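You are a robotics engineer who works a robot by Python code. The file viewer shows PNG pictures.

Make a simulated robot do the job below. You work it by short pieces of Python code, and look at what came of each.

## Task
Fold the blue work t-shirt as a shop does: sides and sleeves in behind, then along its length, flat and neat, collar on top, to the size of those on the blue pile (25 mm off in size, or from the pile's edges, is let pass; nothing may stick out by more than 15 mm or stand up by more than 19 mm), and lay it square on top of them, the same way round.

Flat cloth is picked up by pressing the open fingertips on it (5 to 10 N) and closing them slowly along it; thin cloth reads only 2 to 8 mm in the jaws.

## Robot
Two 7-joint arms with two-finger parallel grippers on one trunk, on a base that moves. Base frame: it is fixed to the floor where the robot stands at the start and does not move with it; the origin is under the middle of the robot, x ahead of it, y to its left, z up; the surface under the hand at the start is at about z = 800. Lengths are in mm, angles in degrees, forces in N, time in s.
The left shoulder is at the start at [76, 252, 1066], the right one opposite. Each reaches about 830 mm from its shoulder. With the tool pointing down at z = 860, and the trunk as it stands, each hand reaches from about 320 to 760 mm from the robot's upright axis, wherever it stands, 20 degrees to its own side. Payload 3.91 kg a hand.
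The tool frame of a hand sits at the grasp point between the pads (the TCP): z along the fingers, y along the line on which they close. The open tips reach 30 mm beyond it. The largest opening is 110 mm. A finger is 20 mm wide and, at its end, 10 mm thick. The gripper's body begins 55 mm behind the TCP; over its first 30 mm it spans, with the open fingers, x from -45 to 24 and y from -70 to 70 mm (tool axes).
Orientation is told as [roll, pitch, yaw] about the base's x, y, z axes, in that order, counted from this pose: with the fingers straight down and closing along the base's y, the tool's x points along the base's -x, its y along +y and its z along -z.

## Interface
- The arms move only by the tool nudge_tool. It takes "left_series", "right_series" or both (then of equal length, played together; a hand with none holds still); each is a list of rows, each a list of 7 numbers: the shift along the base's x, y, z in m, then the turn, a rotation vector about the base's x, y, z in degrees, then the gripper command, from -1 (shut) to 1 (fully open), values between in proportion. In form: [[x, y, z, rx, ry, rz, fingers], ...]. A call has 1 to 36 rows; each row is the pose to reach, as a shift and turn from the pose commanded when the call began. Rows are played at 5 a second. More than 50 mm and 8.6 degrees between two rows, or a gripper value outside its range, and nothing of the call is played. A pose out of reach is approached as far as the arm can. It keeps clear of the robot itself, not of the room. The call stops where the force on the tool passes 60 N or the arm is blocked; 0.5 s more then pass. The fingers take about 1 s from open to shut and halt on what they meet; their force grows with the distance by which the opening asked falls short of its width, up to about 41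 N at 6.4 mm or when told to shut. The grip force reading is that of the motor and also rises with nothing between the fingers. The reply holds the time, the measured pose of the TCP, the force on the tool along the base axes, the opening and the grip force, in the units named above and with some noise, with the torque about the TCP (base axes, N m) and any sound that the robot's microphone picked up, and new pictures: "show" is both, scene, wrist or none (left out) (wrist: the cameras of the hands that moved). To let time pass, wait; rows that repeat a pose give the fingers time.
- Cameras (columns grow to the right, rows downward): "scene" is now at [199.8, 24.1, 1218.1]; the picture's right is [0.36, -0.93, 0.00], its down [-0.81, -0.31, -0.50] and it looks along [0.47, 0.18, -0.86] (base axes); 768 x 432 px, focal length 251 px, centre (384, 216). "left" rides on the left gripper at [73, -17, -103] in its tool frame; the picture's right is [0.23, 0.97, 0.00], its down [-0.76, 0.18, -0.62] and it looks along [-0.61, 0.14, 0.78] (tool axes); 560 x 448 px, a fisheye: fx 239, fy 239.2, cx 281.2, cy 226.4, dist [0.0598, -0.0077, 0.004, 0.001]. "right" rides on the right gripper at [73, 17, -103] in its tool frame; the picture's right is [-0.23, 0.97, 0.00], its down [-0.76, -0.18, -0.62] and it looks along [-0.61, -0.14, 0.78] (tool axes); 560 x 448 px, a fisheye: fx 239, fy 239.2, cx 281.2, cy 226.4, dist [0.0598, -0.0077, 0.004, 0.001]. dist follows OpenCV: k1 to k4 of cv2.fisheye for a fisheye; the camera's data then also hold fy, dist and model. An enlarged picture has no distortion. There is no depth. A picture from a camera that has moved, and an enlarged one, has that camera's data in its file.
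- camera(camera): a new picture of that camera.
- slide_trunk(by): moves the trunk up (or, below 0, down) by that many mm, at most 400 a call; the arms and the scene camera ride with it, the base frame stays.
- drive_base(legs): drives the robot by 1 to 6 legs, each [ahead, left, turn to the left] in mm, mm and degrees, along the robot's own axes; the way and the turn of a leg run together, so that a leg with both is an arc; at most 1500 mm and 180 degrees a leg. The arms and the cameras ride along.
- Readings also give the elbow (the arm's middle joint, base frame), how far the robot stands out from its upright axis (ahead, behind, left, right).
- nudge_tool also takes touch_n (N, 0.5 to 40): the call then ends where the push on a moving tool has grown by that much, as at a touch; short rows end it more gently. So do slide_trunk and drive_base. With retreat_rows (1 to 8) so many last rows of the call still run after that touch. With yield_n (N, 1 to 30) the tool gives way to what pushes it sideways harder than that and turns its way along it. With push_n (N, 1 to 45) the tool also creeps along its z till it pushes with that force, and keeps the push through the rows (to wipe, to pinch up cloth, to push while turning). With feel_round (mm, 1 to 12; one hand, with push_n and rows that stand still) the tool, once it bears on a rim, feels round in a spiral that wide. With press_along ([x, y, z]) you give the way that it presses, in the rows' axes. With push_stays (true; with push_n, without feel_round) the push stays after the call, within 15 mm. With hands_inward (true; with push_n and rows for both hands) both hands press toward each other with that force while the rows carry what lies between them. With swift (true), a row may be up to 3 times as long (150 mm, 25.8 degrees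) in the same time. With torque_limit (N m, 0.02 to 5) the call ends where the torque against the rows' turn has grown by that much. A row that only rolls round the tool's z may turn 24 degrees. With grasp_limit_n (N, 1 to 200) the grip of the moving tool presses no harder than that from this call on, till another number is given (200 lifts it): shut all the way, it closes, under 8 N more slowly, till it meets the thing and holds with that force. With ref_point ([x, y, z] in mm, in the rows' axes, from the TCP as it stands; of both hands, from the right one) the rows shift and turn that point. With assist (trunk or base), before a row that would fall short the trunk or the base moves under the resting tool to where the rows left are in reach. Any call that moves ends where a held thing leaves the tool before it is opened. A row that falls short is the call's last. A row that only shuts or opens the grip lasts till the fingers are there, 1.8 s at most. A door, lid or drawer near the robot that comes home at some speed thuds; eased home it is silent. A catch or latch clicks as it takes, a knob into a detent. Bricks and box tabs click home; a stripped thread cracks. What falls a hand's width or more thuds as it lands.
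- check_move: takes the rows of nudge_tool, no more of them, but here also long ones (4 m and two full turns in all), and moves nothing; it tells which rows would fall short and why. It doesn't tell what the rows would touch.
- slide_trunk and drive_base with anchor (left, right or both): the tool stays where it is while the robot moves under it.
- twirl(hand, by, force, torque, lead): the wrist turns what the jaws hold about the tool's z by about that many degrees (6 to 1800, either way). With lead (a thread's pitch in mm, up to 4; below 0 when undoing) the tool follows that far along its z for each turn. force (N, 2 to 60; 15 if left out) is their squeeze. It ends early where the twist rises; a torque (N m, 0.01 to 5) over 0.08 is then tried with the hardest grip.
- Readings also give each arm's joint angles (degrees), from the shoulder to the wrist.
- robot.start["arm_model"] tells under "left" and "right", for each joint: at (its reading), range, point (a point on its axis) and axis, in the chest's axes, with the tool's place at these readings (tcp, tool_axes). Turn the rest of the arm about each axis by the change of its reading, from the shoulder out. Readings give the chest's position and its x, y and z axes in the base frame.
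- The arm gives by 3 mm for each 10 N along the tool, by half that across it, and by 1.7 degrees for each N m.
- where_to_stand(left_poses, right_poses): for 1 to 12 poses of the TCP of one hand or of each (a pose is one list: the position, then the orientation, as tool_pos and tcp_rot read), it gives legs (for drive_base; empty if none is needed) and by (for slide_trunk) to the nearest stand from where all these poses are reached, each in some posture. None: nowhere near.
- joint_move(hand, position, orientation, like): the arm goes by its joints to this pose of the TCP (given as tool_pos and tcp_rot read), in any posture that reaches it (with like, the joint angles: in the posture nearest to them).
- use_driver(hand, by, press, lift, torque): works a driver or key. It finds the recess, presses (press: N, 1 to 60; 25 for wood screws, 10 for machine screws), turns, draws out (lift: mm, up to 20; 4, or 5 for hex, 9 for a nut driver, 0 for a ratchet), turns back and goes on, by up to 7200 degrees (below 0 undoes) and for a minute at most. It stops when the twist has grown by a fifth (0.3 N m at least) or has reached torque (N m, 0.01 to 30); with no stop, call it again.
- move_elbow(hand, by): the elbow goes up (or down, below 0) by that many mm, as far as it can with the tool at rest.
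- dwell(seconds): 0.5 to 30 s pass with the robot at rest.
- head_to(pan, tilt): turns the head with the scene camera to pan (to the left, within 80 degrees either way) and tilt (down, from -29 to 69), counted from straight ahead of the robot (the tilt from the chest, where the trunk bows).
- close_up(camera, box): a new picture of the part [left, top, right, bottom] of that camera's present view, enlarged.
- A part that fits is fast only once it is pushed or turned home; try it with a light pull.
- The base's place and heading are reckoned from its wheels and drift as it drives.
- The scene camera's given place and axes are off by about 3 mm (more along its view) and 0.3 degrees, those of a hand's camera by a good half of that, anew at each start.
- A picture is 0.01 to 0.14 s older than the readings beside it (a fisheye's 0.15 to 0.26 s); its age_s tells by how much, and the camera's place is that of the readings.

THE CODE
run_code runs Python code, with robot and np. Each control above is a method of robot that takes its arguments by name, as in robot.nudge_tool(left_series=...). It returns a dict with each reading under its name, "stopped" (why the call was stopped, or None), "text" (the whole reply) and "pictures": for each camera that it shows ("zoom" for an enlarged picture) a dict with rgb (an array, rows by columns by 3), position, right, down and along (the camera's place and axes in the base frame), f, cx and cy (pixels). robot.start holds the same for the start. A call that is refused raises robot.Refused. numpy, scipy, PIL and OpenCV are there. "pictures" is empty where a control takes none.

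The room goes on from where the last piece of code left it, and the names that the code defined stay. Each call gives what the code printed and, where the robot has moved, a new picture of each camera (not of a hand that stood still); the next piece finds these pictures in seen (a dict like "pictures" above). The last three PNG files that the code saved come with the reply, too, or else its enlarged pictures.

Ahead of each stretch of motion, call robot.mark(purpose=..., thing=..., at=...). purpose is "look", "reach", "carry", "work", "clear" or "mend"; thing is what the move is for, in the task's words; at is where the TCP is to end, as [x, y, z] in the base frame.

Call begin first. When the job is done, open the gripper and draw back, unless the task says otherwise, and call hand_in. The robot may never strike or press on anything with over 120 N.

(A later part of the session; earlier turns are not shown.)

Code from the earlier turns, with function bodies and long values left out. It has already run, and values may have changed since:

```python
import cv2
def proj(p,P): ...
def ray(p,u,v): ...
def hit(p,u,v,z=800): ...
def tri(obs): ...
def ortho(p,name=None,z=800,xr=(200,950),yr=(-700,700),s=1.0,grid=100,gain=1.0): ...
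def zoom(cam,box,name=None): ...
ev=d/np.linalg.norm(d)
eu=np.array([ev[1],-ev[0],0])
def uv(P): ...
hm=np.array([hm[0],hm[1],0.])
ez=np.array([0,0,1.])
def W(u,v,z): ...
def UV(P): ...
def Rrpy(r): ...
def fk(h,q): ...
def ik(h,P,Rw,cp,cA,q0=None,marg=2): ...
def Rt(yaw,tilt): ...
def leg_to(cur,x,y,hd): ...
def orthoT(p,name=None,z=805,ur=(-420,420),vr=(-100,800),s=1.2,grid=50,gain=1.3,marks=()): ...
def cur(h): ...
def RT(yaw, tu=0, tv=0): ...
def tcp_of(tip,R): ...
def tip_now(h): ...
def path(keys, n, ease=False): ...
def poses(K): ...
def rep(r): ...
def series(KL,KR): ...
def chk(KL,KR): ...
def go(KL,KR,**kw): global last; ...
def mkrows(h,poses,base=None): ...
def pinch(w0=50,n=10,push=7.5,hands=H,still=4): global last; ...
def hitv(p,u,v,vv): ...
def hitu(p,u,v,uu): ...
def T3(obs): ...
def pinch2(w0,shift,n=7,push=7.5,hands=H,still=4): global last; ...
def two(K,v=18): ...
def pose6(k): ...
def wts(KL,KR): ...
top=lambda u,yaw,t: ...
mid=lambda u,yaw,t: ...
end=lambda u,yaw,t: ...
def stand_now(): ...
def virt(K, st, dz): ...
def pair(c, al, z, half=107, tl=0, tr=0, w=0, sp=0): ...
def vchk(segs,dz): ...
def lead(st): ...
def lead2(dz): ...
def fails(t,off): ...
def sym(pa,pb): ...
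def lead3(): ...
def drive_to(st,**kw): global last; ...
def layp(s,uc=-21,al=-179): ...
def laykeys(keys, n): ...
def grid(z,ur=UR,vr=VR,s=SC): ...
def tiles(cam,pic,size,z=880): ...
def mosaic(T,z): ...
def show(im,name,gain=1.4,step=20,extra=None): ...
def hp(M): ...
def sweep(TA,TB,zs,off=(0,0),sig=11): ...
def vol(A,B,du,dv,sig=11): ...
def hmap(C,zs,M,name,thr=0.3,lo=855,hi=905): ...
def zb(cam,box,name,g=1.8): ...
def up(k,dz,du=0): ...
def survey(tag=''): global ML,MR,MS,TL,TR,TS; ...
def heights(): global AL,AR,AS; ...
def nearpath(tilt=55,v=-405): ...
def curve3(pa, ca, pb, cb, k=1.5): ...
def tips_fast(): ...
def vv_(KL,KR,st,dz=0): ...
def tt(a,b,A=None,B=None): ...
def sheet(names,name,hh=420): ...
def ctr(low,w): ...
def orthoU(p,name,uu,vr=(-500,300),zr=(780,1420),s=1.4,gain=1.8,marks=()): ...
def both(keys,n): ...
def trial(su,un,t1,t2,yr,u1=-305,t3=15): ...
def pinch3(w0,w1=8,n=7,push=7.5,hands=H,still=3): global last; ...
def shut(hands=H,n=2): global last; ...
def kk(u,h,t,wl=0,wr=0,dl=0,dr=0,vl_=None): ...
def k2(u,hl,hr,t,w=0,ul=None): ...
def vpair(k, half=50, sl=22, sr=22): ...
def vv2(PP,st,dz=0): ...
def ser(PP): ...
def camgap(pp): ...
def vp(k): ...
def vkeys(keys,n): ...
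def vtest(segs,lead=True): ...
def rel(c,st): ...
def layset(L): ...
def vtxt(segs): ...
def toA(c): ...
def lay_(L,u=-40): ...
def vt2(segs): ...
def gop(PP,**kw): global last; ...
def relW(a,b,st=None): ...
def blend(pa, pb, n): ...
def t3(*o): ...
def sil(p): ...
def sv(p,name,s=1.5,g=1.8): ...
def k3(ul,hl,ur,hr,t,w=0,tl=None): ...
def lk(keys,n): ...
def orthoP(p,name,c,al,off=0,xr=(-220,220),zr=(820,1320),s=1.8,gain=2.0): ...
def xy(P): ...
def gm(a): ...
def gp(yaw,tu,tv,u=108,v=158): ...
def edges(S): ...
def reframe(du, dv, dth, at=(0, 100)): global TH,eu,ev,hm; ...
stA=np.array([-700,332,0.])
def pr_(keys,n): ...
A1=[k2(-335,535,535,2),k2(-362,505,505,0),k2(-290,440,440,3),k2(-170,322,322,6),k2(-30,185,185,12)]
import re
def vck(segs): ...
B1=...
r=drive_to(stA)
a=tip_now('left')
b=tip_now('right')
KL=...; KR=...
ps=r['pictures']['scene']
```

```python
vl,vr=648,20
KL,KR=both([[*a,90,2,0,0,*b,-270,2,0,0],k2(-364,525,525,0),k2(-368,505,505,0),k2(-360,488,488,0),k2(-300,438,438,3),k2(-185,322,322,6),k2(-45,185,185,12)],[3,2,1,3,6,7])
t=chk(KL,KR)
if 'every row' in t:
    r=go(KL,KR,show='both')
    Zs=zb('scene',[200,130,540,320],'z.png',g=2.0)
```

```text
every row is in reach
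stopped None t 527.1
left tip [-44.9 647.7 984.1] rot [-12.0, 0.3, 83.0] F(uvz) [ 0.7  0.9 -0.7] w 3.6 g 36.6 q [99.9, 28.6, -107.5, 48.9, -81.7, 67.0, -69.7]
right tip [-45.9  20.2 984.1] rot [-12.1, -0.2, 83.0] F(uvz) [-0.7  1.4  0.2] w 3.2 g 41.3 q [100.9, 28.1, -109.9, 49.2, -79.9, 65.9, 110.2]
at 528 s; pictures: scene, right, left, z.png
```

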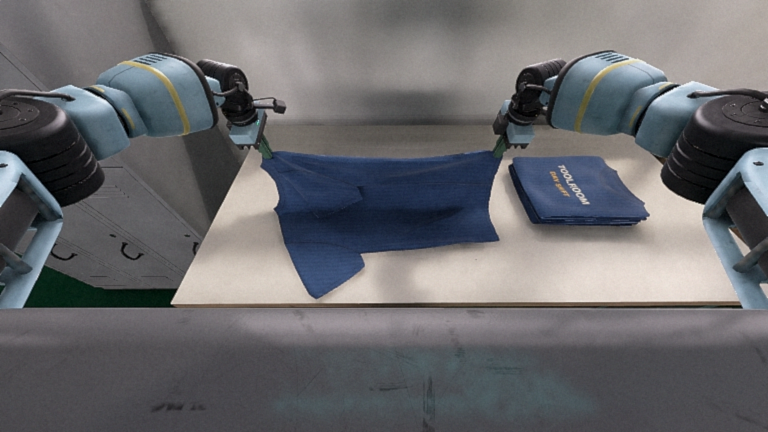

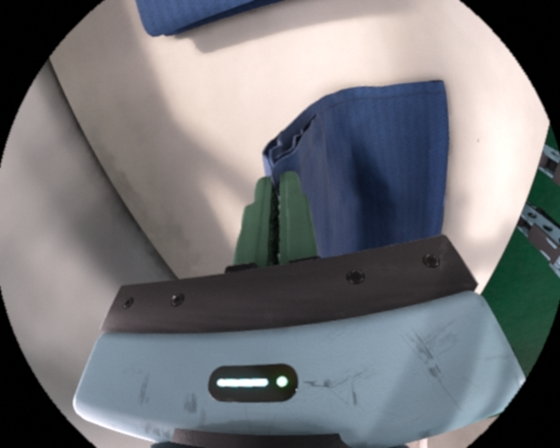

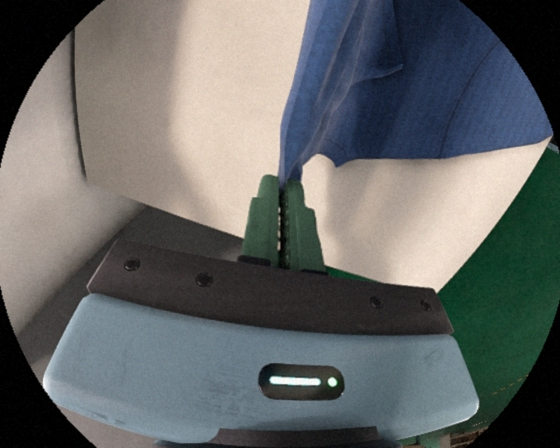

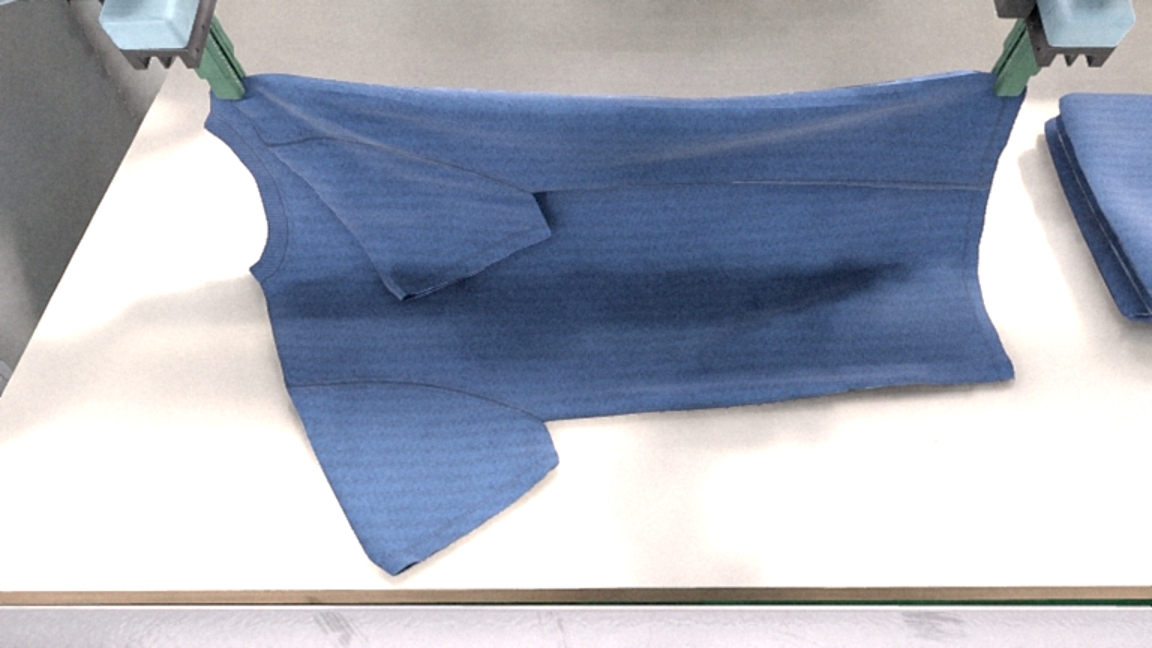

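```python
for q in [(396,575),(558,463),(545,421),(700,410),(850,391),(1014,378),(289,386),(250,270),(600,590)]:
    print(q,UV(hit(Zs,q[0]/1.5,q[1]/1.5,802)).round(0))
r=drive_to([-490,334,0],anchor='both')
```

```text
(396, 575) [-383.  503.  802.]
(558, 463) [-292.  386.  802.]
(545, 421) [-253.  398.  802.]
(700, 410) [-243.  267.  802.]
(850, 391) [-224.  137.  802.]
(1014, 378) [-211.   -9.  802.]
(289, 386) [-218.  622.  802.]
(250, 270) [-87. 691. 802.]
(600, 590) [-395.  350.  802.]
leg [207.3   1.8   0.1]
stopped None t 532.7
left tip [-45.6 649.  984.4] rot [-12.0, 0.0, 83.1] F(uvz) [ 0.9  0.8 -0.6] w 3.5 g 36.3 q [112.2, 59.5, -117.8, 113.0, -99.8, 65.7, -34.4]
right tip [-45.3  21.4 984.5] rot [-12.2, -0.2, 83.2] F(uvz) [-0.4  1.2  0.1] w 3.2 g 41.3 q [114.2, 59.3, -120.4, 113.1, -99.1, 64.3, 145.1]
stand [-492.1  338.     0. ]
at 533 s; pictures: scene
```

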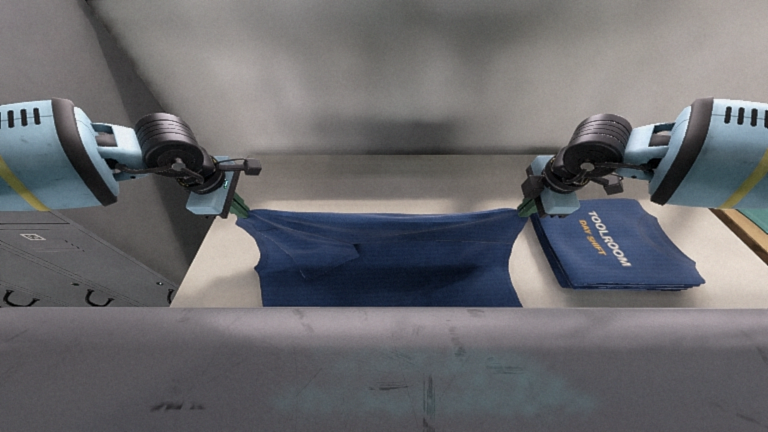

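```python
a=tip_now('left'); b=tip_now('right')
keys=[[*a,90,12,0,0,*b,-270,12,0,0],k3(28,115,40,115,10,tl=8),k3(92,50,112,50,10,tl=5),k3(126,13,148,12,12,tl=6)]
KL,KR=both(keys,[4,4,4]); t=chk(KL,KR)
if 'every row' in t:
    r=go(KL,KR,show='both')
    Sx=robot.camera(camera='scene')['pictures']['scene']
    Zs=zb('scene',[200,170,560,320],'z.png',g=2.0)
    Za=zb('right',[200,70,520,290],'za.png',g=1.9); Zl=zb('left',[200,0,560,260],'zl.png',g=1.7)
```

```text
every row is in reach
stopped None t 536.8
left tip [124.3 647.3 812.4] rot [-6.1, 0.1, 82.9] F(uvz) [ 0.9  1.3 -0.2] w 3.6 g 36.4 q [81.8, 20.0, -107.9, 31.9, -79.3, 58.6, -77.8]
right tip [147.6  20.4 812.3] rot [-12.1, 0.2, 82.8] F(uvz) [-0.9  1.   0.8] w 3.2 g 40.9 q [81.6, 19.3, -109.4, 29.9, -79.0, 52.3, 101.8]
at 537 s; pictures: scene, right, left, z.png, za.png, zl.png
```

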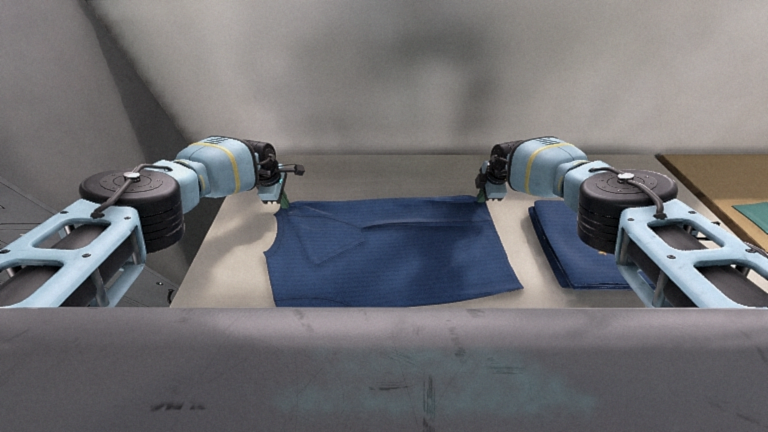

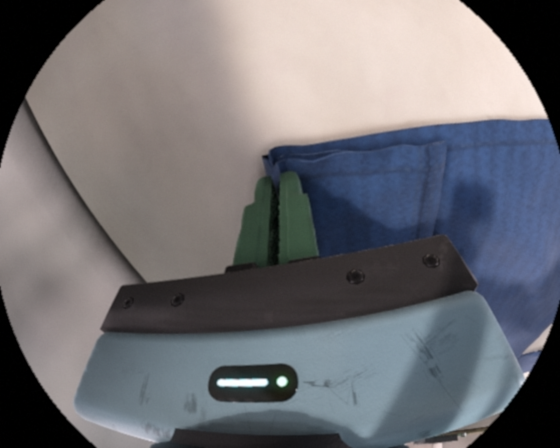

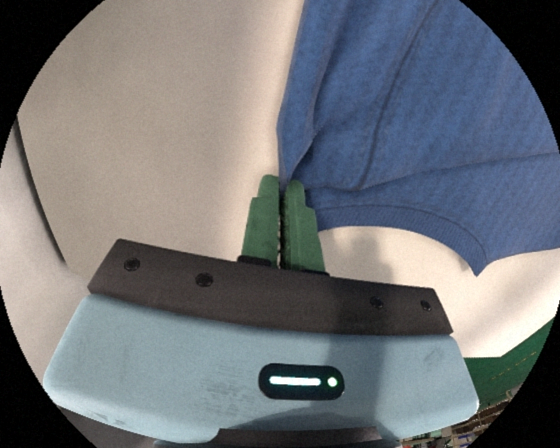

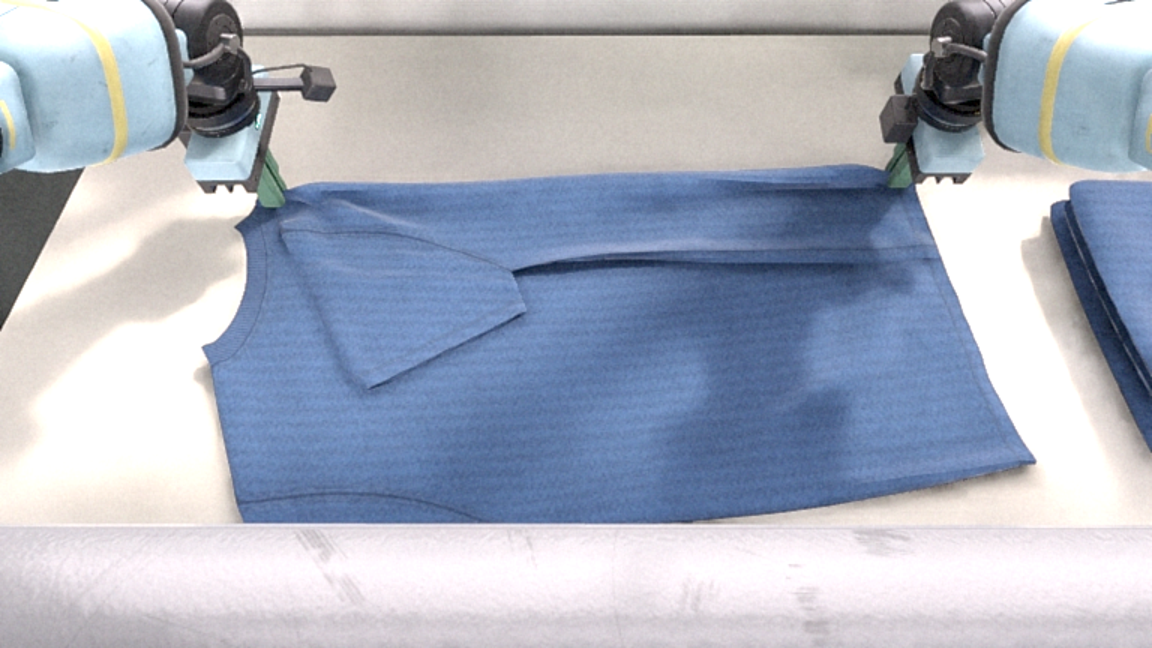

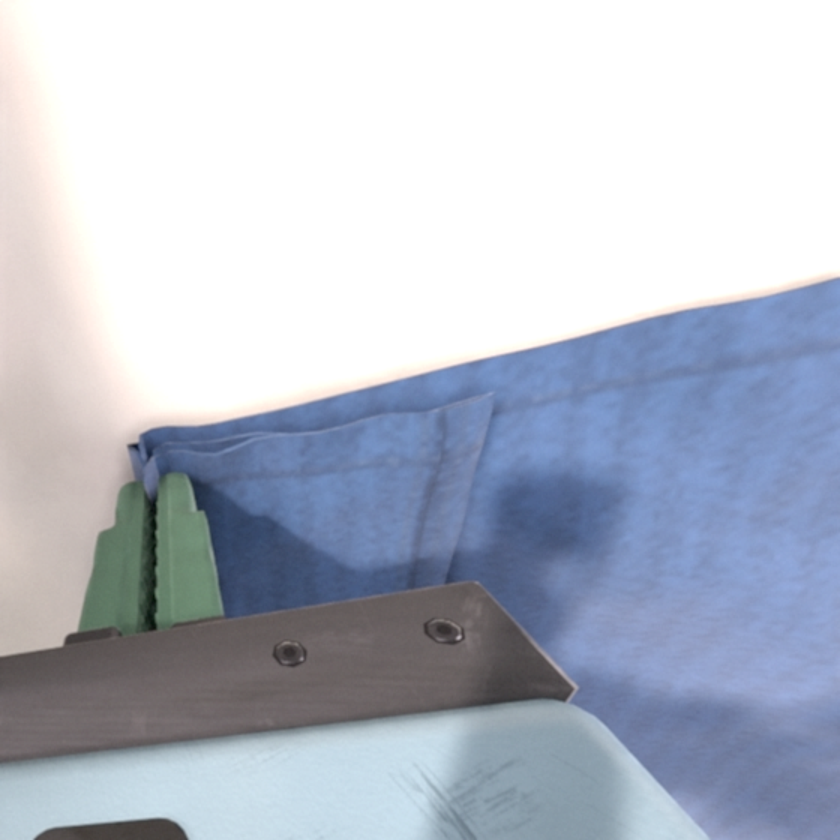

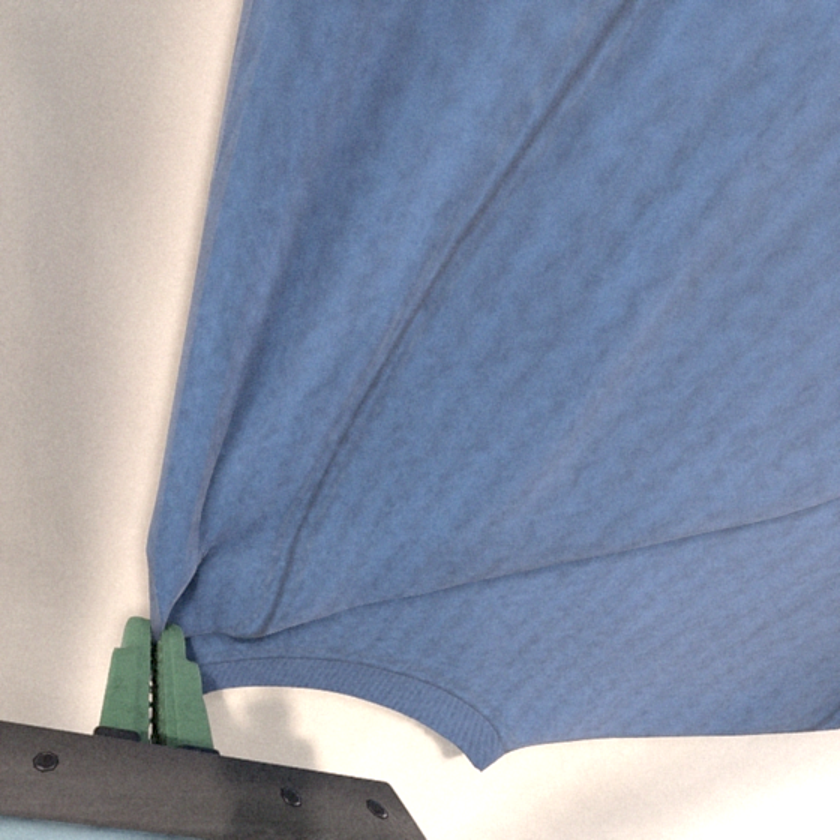

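```python
keys=[k3(125,13,148,12,12,tl=6),k3(125,12,148,11,12,w=24,tl=6),k3(146,13,169,13,19,w=26,tl=14),k3(148,45,170,45,20,w=34,tl=15),k3(110,120,125,120,10,w=40,tl=8)]
KL,KR=both(keys,[3,2,1,3]); t=chk(KL,KR)
if 'every row' in t:
    robot.mark(purpose='clear',thing='blue work t-shirt',at=[float(x) for x in W(120,20,950)])
    r=go(KL,KR,show='none')
    robot.mark(purpose='reach',thing='blue work t-shirt',at=[float(x) for x in W(-205,10,832)])
    r=drive_to([-640,280,0])
    Sx=robot.camera(camera='scene')['pictures']['scene']
    Zs=zb('scene',[190,150,520,320],'z.png',g=2.0)
    orthoT(Zs,'o1.png',z=804,ur=(-420,220),vr=(-60,760),s=1.3,gain=1.7)
```

```text
every row is in reach
stopped None t 539.7
left tip [109.8 648.6 920.9] rot [-8.0, -0.1, 82.7] F(uvz) [ 0.9  1.6 -0.1] w 40.4 g 0.1 q [97.4, 33.3, -113.3, 61.1, -82.5, 62.1, -62.8]
right tip [125.2  19.5 920. ] rot [-10.0, -0.4, 82.7] F(uvz) [-1.   0.5  0.6] w 40.7 g 0.0 q [96.6, 32.2, -112.8, 57.6, -82.1, 60.3, 115.5]
leg [-147.9  -58.    -0. ]
stopped None t 541.7
left tip [-36.8 591.8 919.7] rot [-7.9, -0.1, 82.7] F(uvz) [ 0.9  1.5 -0.3] w 40.4 g 0.0 q [97.4, 33.2, -113.3, 60.9, -82.4, 62.2, -63.0]
right tip [-21.5 -37.6 918.9] rot [-9.9, -0.4, 82.7] F(uvz) [-0.6  0.6  0.7] w 40.7 g 0.1 q [96.6, 32.3, -112.8, 57.6, -82.1, 60.3, 115.5]
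stand [-638.2  273.7    0.2]
at 542 s; pictures: scene, right, left, z.png, o1.png
```

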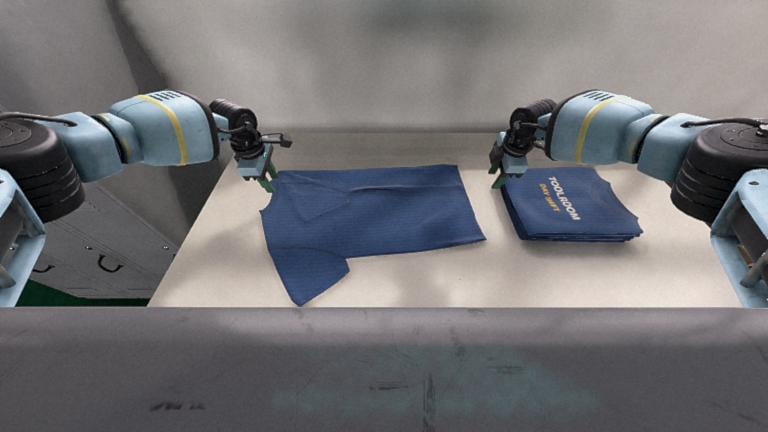

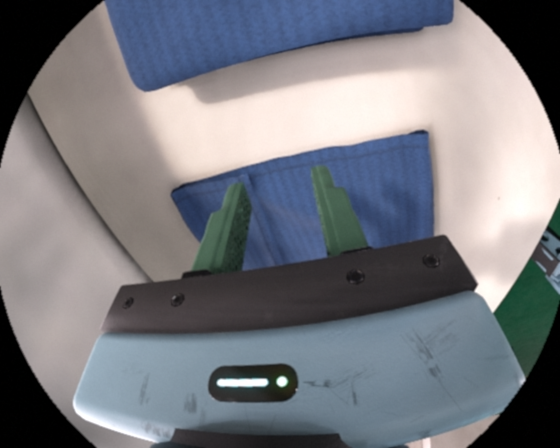

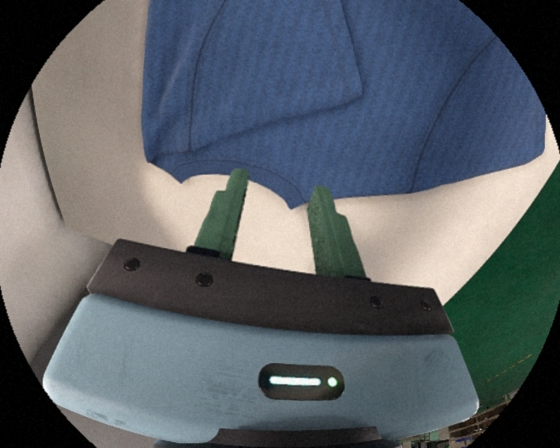

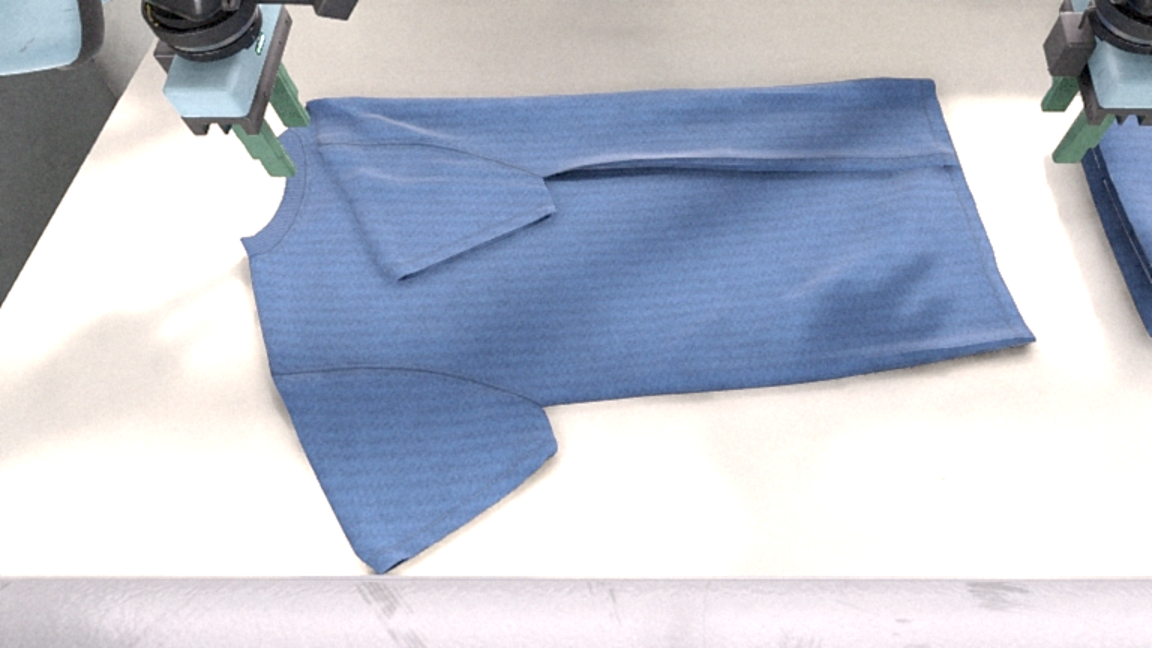

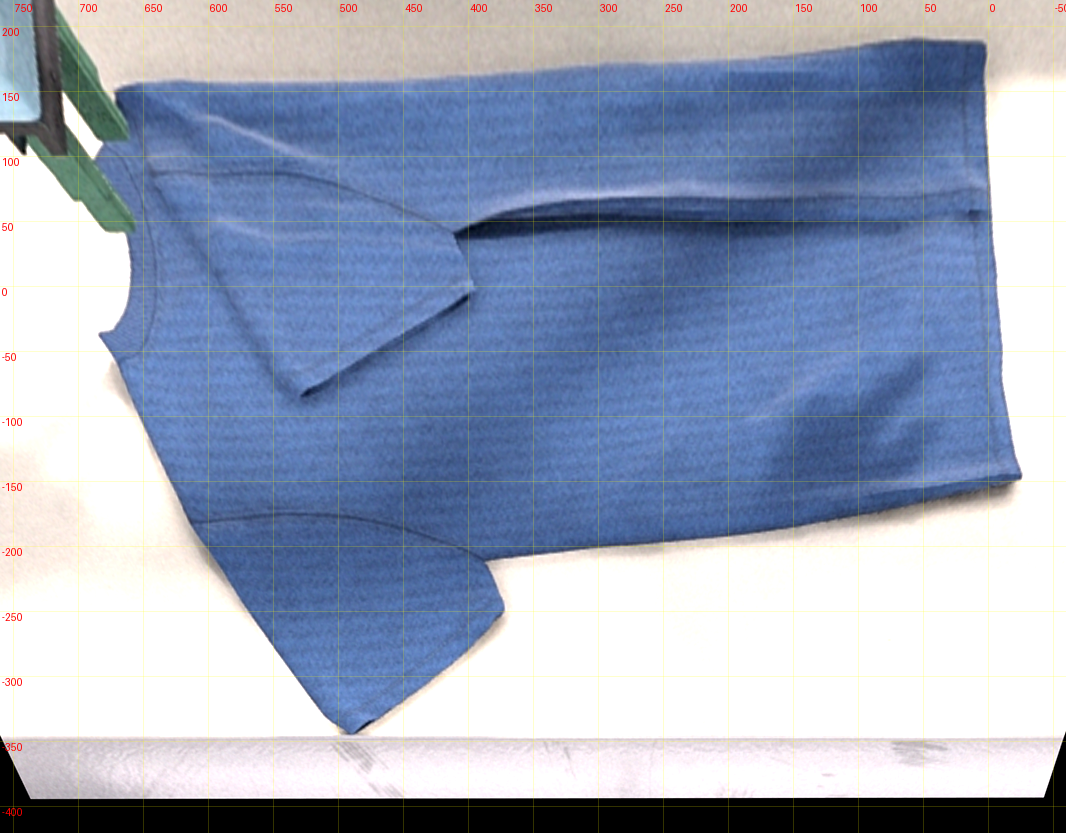

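```python
Rx=robot.camera(camera='right')['pictures']['right']; Lx=robot.camera(camera='left')['pictures']['left']
Zl=zb('left',[120,40,320,230],'zl.png',g=1.7); Za=zb('right',[150,100,300,260],'za.png',g=1.9)
for z in (803,812,820):
    print(z,'L',[UV(hit(Lx,a,b,z))[:2].round(0) for a,b in ((183,183),(291,208),(147,160),(143,90),(149,5),(190,151),(411,191),(362,97))])
    print('   R',[UV(hit(Rx,a,b,z))[:2].round(0) for a,b in ((172,191),(190,230),(246,175),(428,131))])
    print('   S',[UV(hit(Zs,a/1.5,b/1.5,z))[:2].round(0) for a,b in ((241,238),(307,102),(450,97),(650,90),(800,84),(934,80),(1035,340),(952,165),(399,279))])
```

```text
803 L [array([ 91., 685.]), array([-54., 680.]), array([146., 663.]), array([150., 572.]), array([149., 475.]), array([ 82., 638.]), array([-185.,  610.]), array([-89., 531.])]
   R [array([172.,  10.]), array([179.,  84.]), array([53.,  6.]), array([-155.,  -23.])]
   S [array([-36., 684.]), array([150., 672.]), array([158., 521.]), array([170., 308.]), array([180., 146.]), array([186.,   0.]), array([-147.,  -26.]), array([59.,  5.]), array([-83., 528.])]
812 L [array([ 86., 679.]), array([-54., 674.]), array([139., 658.]), array([143., 570.]), array([143., 477.]), array([ 77., 633.]), array([-180.,  607.]), array([-88., 531.])]
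   R [array([164.,   6.]), array([171.,  76.]), array([49.,  1.]), array([-152.,  -26.])]
   S [array([-43., 678.]), array([140., 666.]), array([148., 518.]), array([159., 308.]), array([169., 148.]), array([176.,   4.]), array([-153.,  -22.]), array([50.,  9.]), array([-90., 524.])]
820 L [array([ 82., 674.]), array([-53., 669.]), array([133., 654.]), array([137., 568.]), array([137., 478.]), array([ 74., 630.]), array([-175.,  604.]), array([-86., 530.])]
   R [array([156.,   2.]), array([163.,  70.]), array([45., -3.]), array([-149.,  -29.])]
   S [array([-50., 673.]), array([131., 661.]), array([139., 515.]), array([150., 307.]), array([160., 150.]), array([167.,   8.]), array([-158.,  -18.]), array([42., 13.]), array([-96., 521.])]
at 542 s; pictures: zl.png, za.png
```

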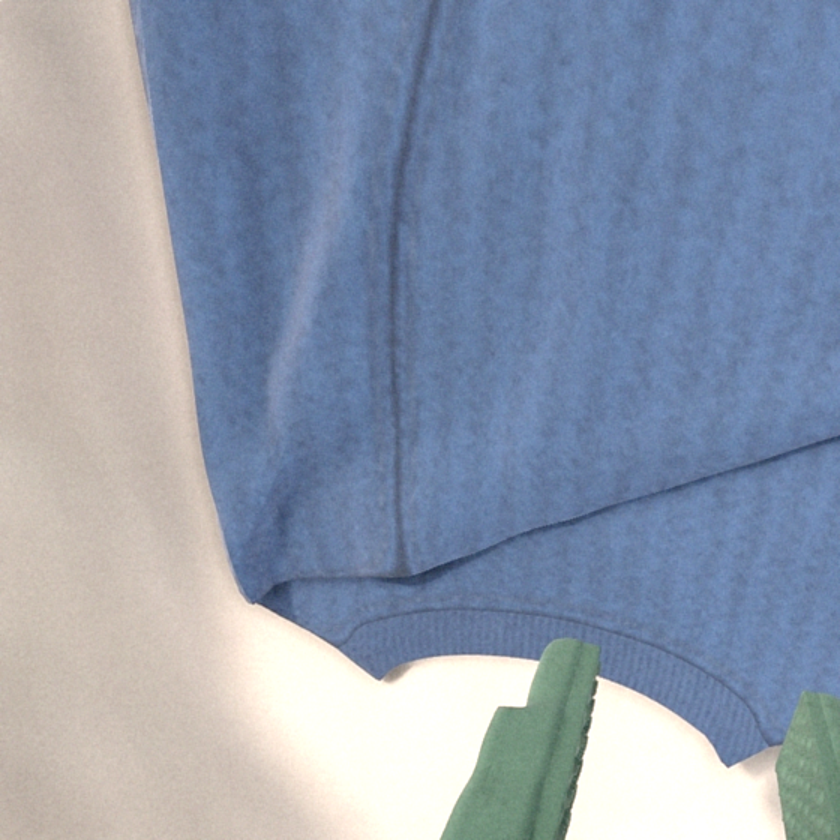

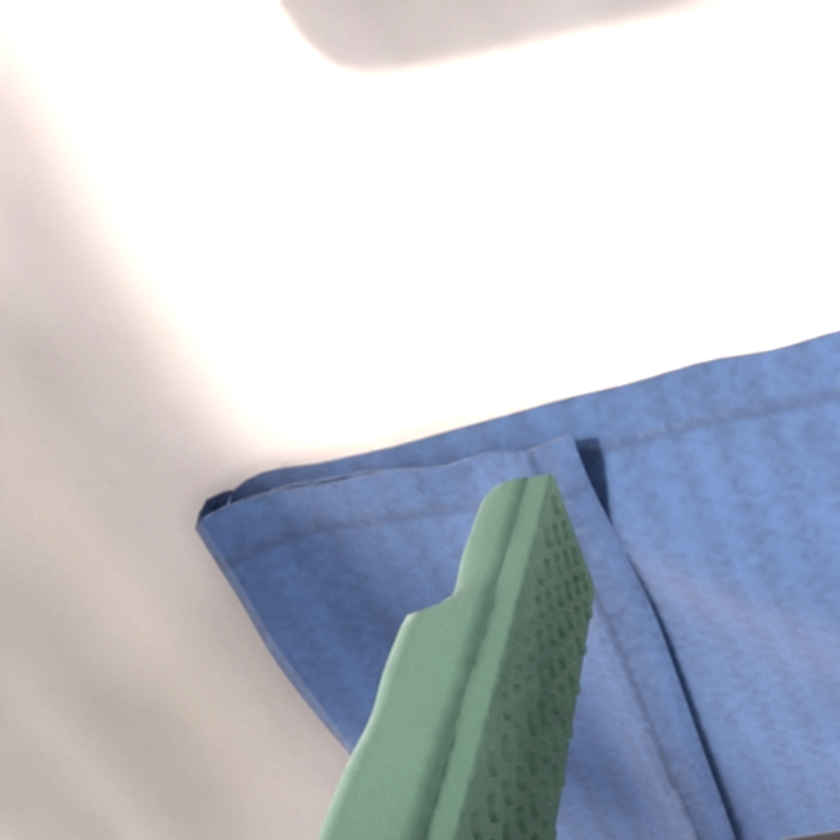

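```python
Za=zb('right',[370,100,470,200],'za.png',g=1.9); Zb=zb('scene',[425,215,500,262],'zb.png',g=2.0); Zc=zb('scene',[270,270,345,312],'zc.png',g=2.0)
```

```text
at 542 s; pictures: za.png, zb.png, zc.png
```

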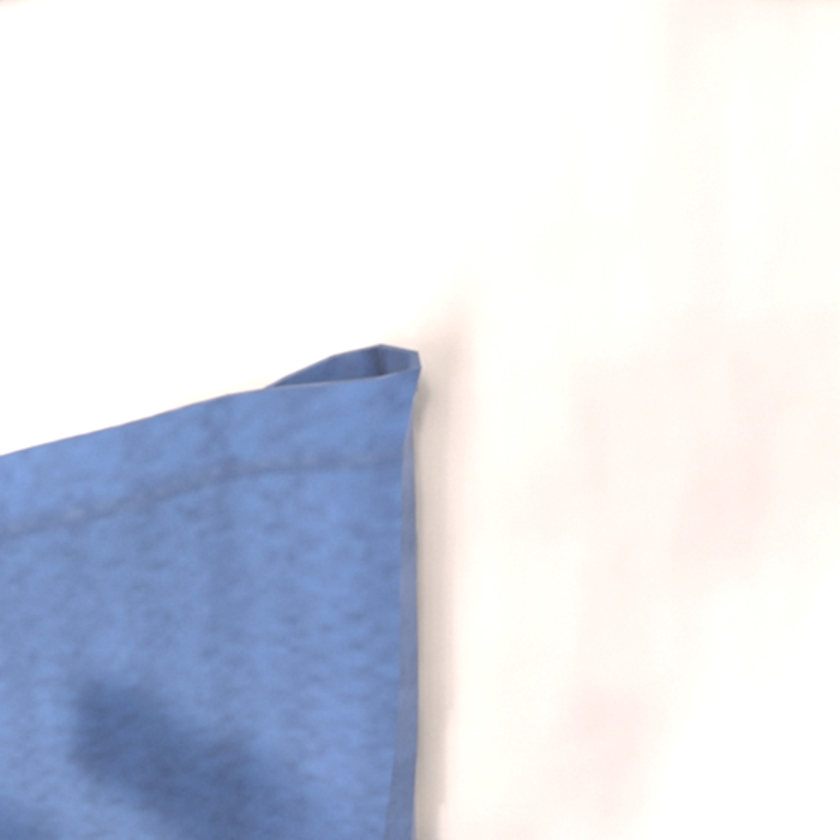

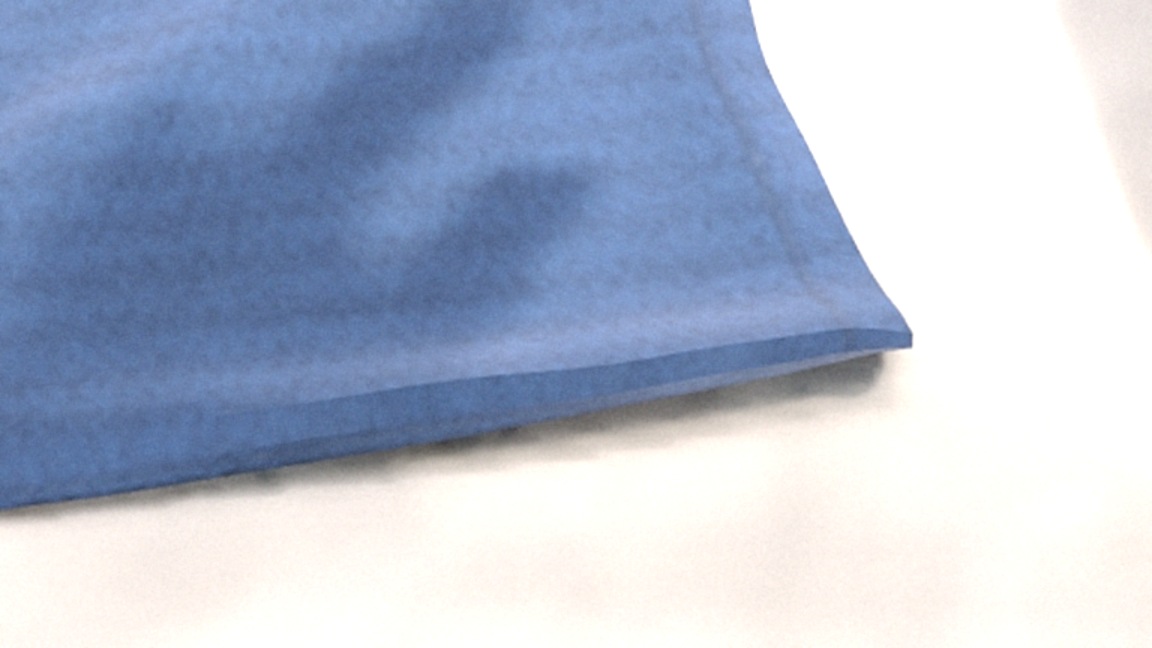

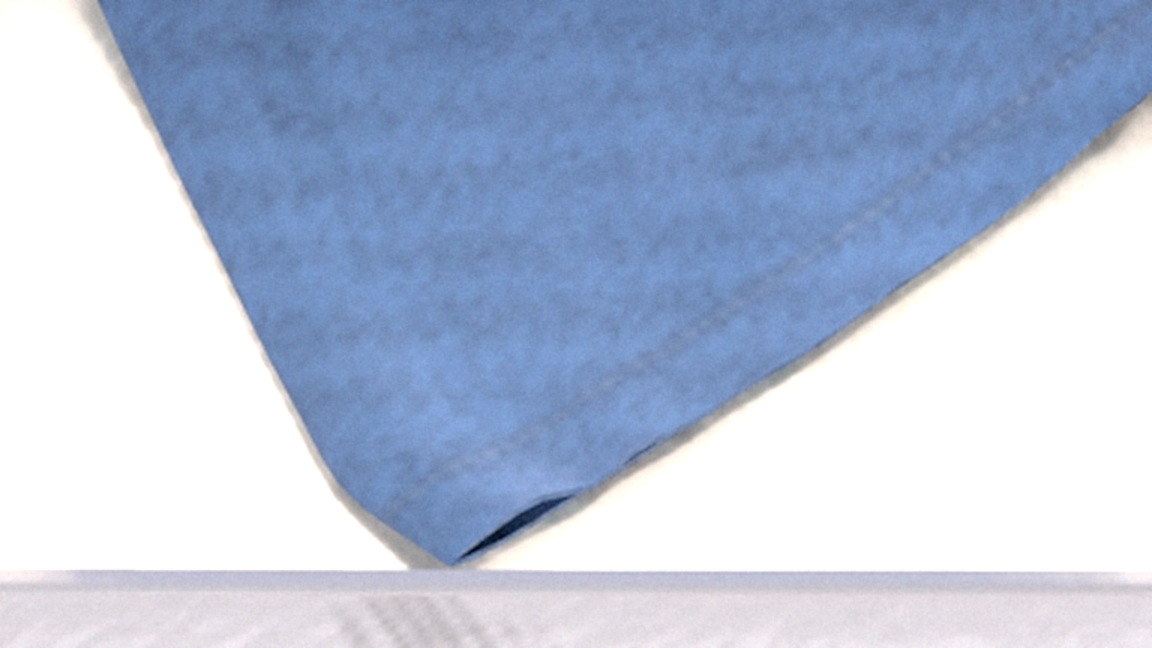

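```python
a=tip_now('left'); b=tip_now('right')
keys=[[*a,90,8,0,40,*b,-270,10,0,40],[-300,500,880,90,2,0,42,-138,-12,885,-270,2,0,44],[-330,492,835,90,0,0,42,-152,-7,845,-270,0,0,44]]
KL,KR=both(keys,[8,3]); t=chk(KL,KR)
if 'every row' in t:
    r=go(KL,KR,show='wrist')
    Rx=robot.camera(camera='right')['pictures']['right']; Lx=robot.camera(camera='left')['pictures']['left']
    orthoT(Lx,'o1.png',z=803,ur=(-400,-220),vr=(380,600),s=3,grid=20,gain=1.6,marks=[tip_now('left')])
    orthoT(Rx,'o2.png',z=815,ur=(-220,-60),vr=(-80,100),s=3,grid=20,gain=1.6,marks=[tip_now('right')])
```

```text
every row is in reach
stopped None t 544.4
left tip [-330.8  491.3  835.8] rot [-0.3, -0.1, 82.7] F(uvz) [ 0.8  1.5 -0.2] w 40.4 g 0.0 q [94.0, 44.5, -125.7, 121.6, -115.6, 59.9, -5.2]
right tip [-152.8   -7.3  845.5] rot [0.1, -0.2, 82.7] F(uvz) [-0.5  0.5  0.8] w 43.7 g 0.1 q [94.0, 40.1, -118.3, 83.0, -89.2, 58.9, 133.7]
at 544 s; pictures: scene, right, left, o1.png, o2.png
```

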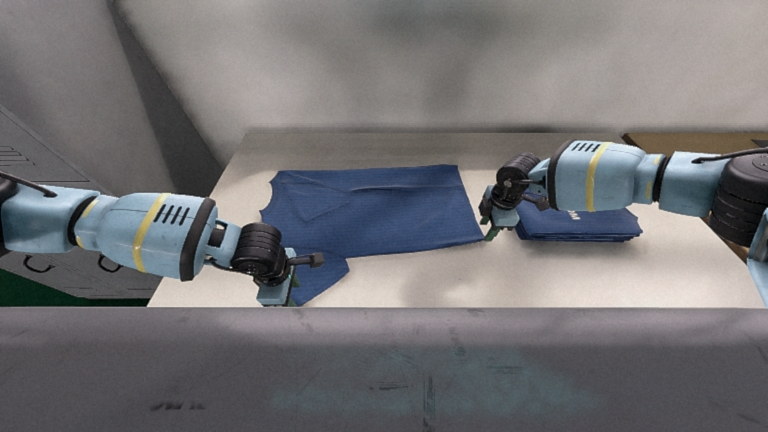

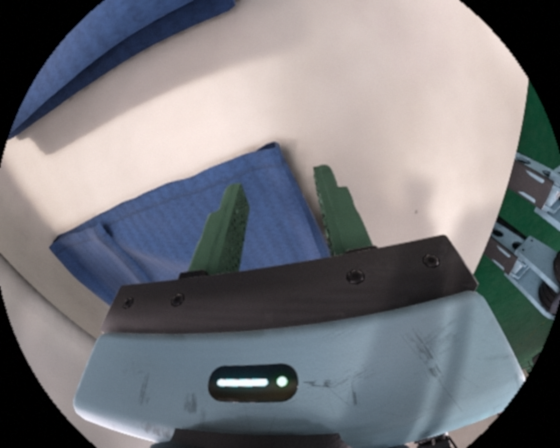

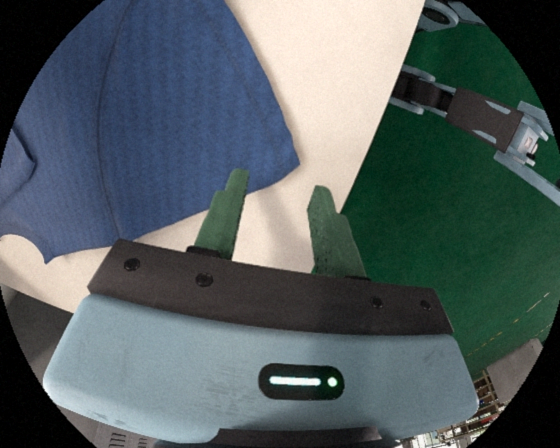

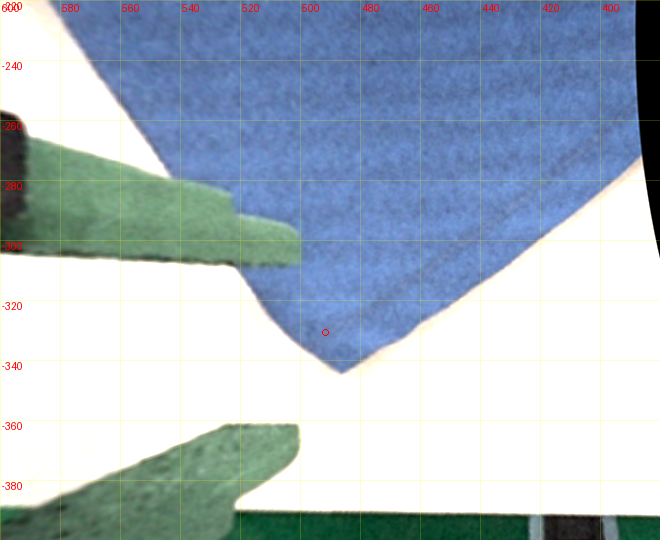

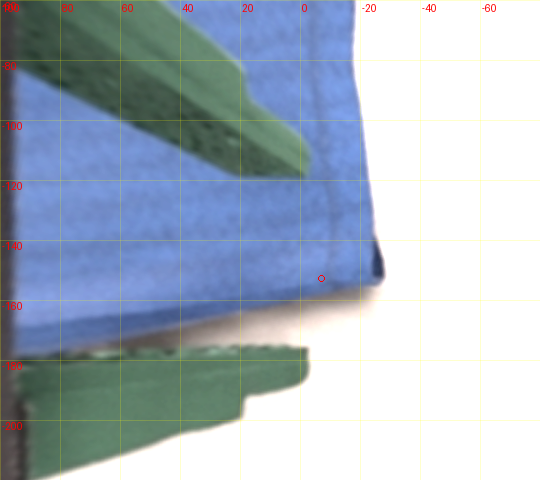

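```python
a=tip_now('left'); b=tip_now('right')
keys=[[*a,90,0,0,42,*b,-270,0,0,44],[-327,488,809,90,0,0,42,-148,-6,810,-270,0,0,44],[-327,488,801.5,90,0,0,42,-148,-6,802,-270,0,0,44]]
KL,KR=both(keys,[2,1]); t=chk(KL,KR)
if 'every row' in t:
    r=go(KL,KR,show='none')
    r=pinch3(43,n=6,still=2)
    r=shut()
    Zq=zb('left',[160,90,400,270],'o1.png'); Zq2=zb('right',[160,90,400,270],'o2.png')
```

```text
every row is in reach
stopped None t 546.0
left tip [-327.1  488.   801.3] rot [0.2, -0.1, 83.2] F(uvz) [0.9 1.6 0.3] w 40.4 g 0.1 q [89.5, 41.9, -125.8, 116.1, -117.4, 57.2, -5.3]
right tip [-148.1   -5.6  802.3] rot [-0.1, 0.2, 83.0] F(uvz) [-0.7  0.5  0.8] w 43.7 g 0.0 q [89.6, 36.3, -119.8, 76.6, -89.1, 54.6, 131.9]
stopped None t 550.6
left tip [-326.9  487.9  800.4] rot [-0.2, 0.3, 82.9] F(uvz) [0.5 1.1 6.5] w 8.1 g 0.1 q [89.1, 42.3, -125.6, 116.1, -118.0, 56.8, -5.7]
right tip [-147.8   -5.2  800.4] rot [-0.3, 0.2, 83.1] F(uvz) [-0.8  0.3  6.5] w 7.7 g 0.2 q [89.2, 36.1, -119.6, 76.2, -89.4, 54.4, 131.8]
stopped None t 551.4
left tip [-325.8  487.6  800.4] rot [0.0, -0.1, 82.9] F(uvz) [1.5 2.3 9.2] w 2.5 g 25.8 q [89.2, 41.8, -125.5, 115.7, -117.5, 57.2, -5.8]
right tip [-147.9   -4.8  800.4] rot [-0.6, 0.1, 83.1] F(uvz) [-0.3  0.3  6.9] w 2.6 g 29.1 q [89.2, 36.2, -119.7, 76.5, -89.8, 54.1, 132.1]
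at 551 s; pictures: scene, right, left, o1.png, o2.png
```

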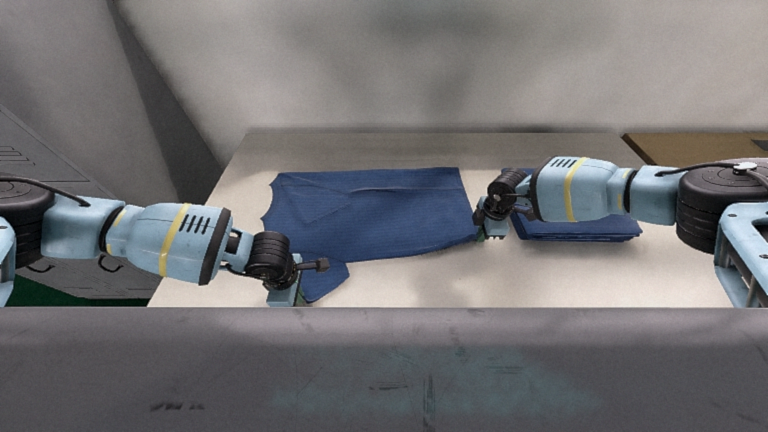

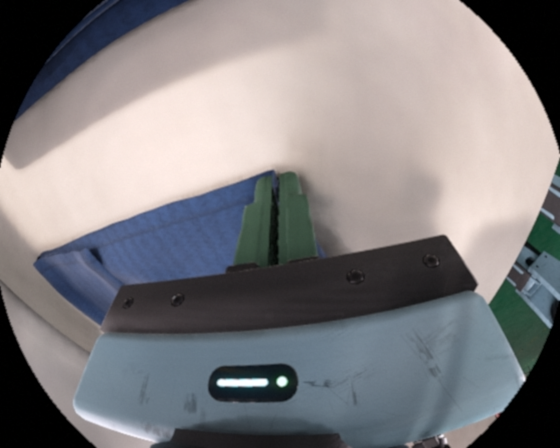

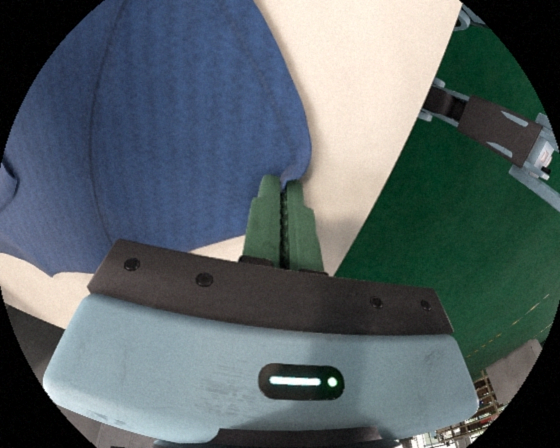

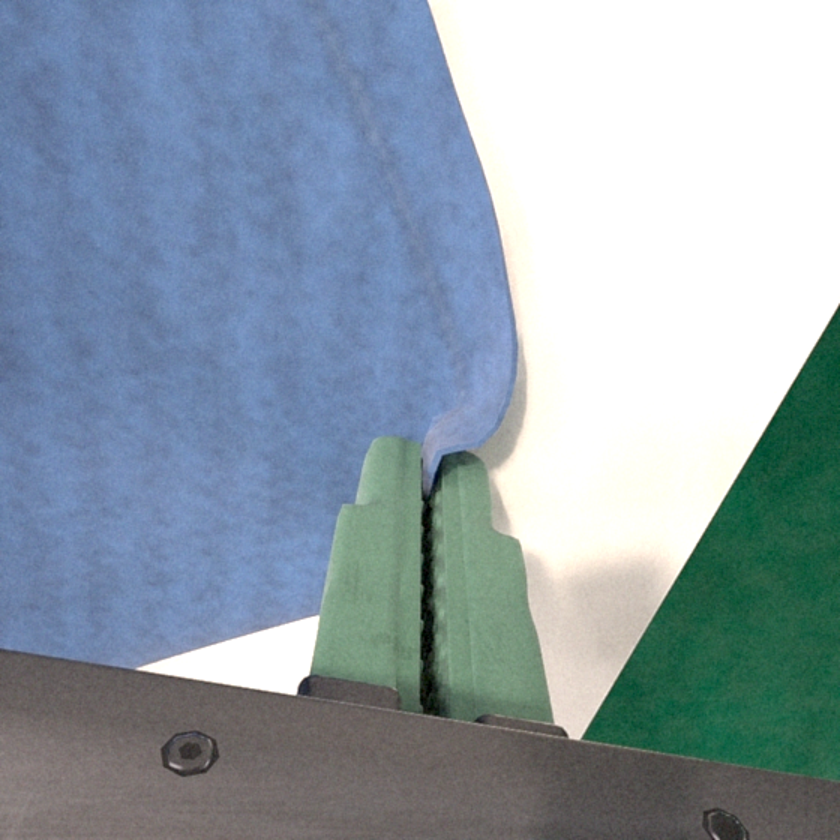

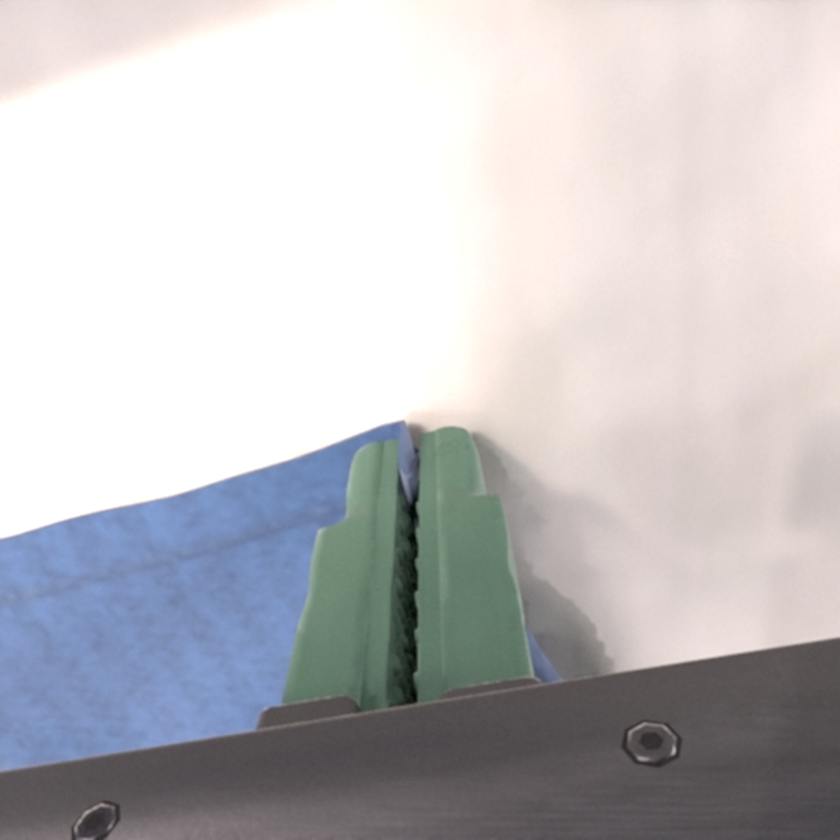

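```python
from scipy import ndimage as ndi
def outline(p,z,vs,ur=(-400,260),bias=0):
    us=np.arange(ur[0],ur[1],0.5); out=[]
    for v in vs:
        P=hm+us[:,None]*eu+v*ev+z*ez; q=proj(p,P).astype(np.float32)
        a=cv2.remap(p['rgb'],q[None,:,0],q[None,:,1],cv2.INTER_LINEAR)[0].astype(float)
        m=(a[:,2]>a[:,0]*1.25)&(a[:,2]>a[:,1]*1.15); m=ndi.binary_opening(m,iterations=4)
        out.append((v,round(us[m].min()+bias),round(us[m].max()+bias)) if m.any() else (v,None,None))
    return out
Zs=zb('scene',[230,140,520,305],'z.png',g=2.0)
print(outline(Zs,812,(650,600,500,400,300,200,100,30)))
a=tip_now('left'); b=tip_now('right')
def kk(ul,vl_,hl,tl,ur,vr_,hr,tr,w=0): return [ul,vl_,800+hl,90,tl,0,w, ur,vr_,800+hr,-270,tr,0,w]
keys=[[*a,90,0,0,0,*b,-270,0,0,0],kk(-305,489,30,0,-142,-5,14,0),kk(-220,493,118,0,-124,-4,34,-4),kk(-130,497,200,0,-104,-3,52,-10),kk(-90,499,180,0,-96,-2,46,-13),kk(-35,502,122,3,-82,-2,34,-18)]
KL,KR=both(keys,[2,4,4,2,3]); t=chk(KL,KR)
```

```text
[(650, -95, 134), (600, -127, 137), (500, -225, 140), (400, -299, 145), (300, -219, 154), (200, -208, 154), (100, -182, 162), (30, -162, 164)]
right hand would fall short: row 15 (row 15: the arm is stretched; short by 10.0 mm and 2.0 degrees; the last pose is in reach with the trunk moved by -100.0 mm; with assist the robot looks for a place from which the rows are in reach)
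at 551 s; pictures: scene, z.png
```

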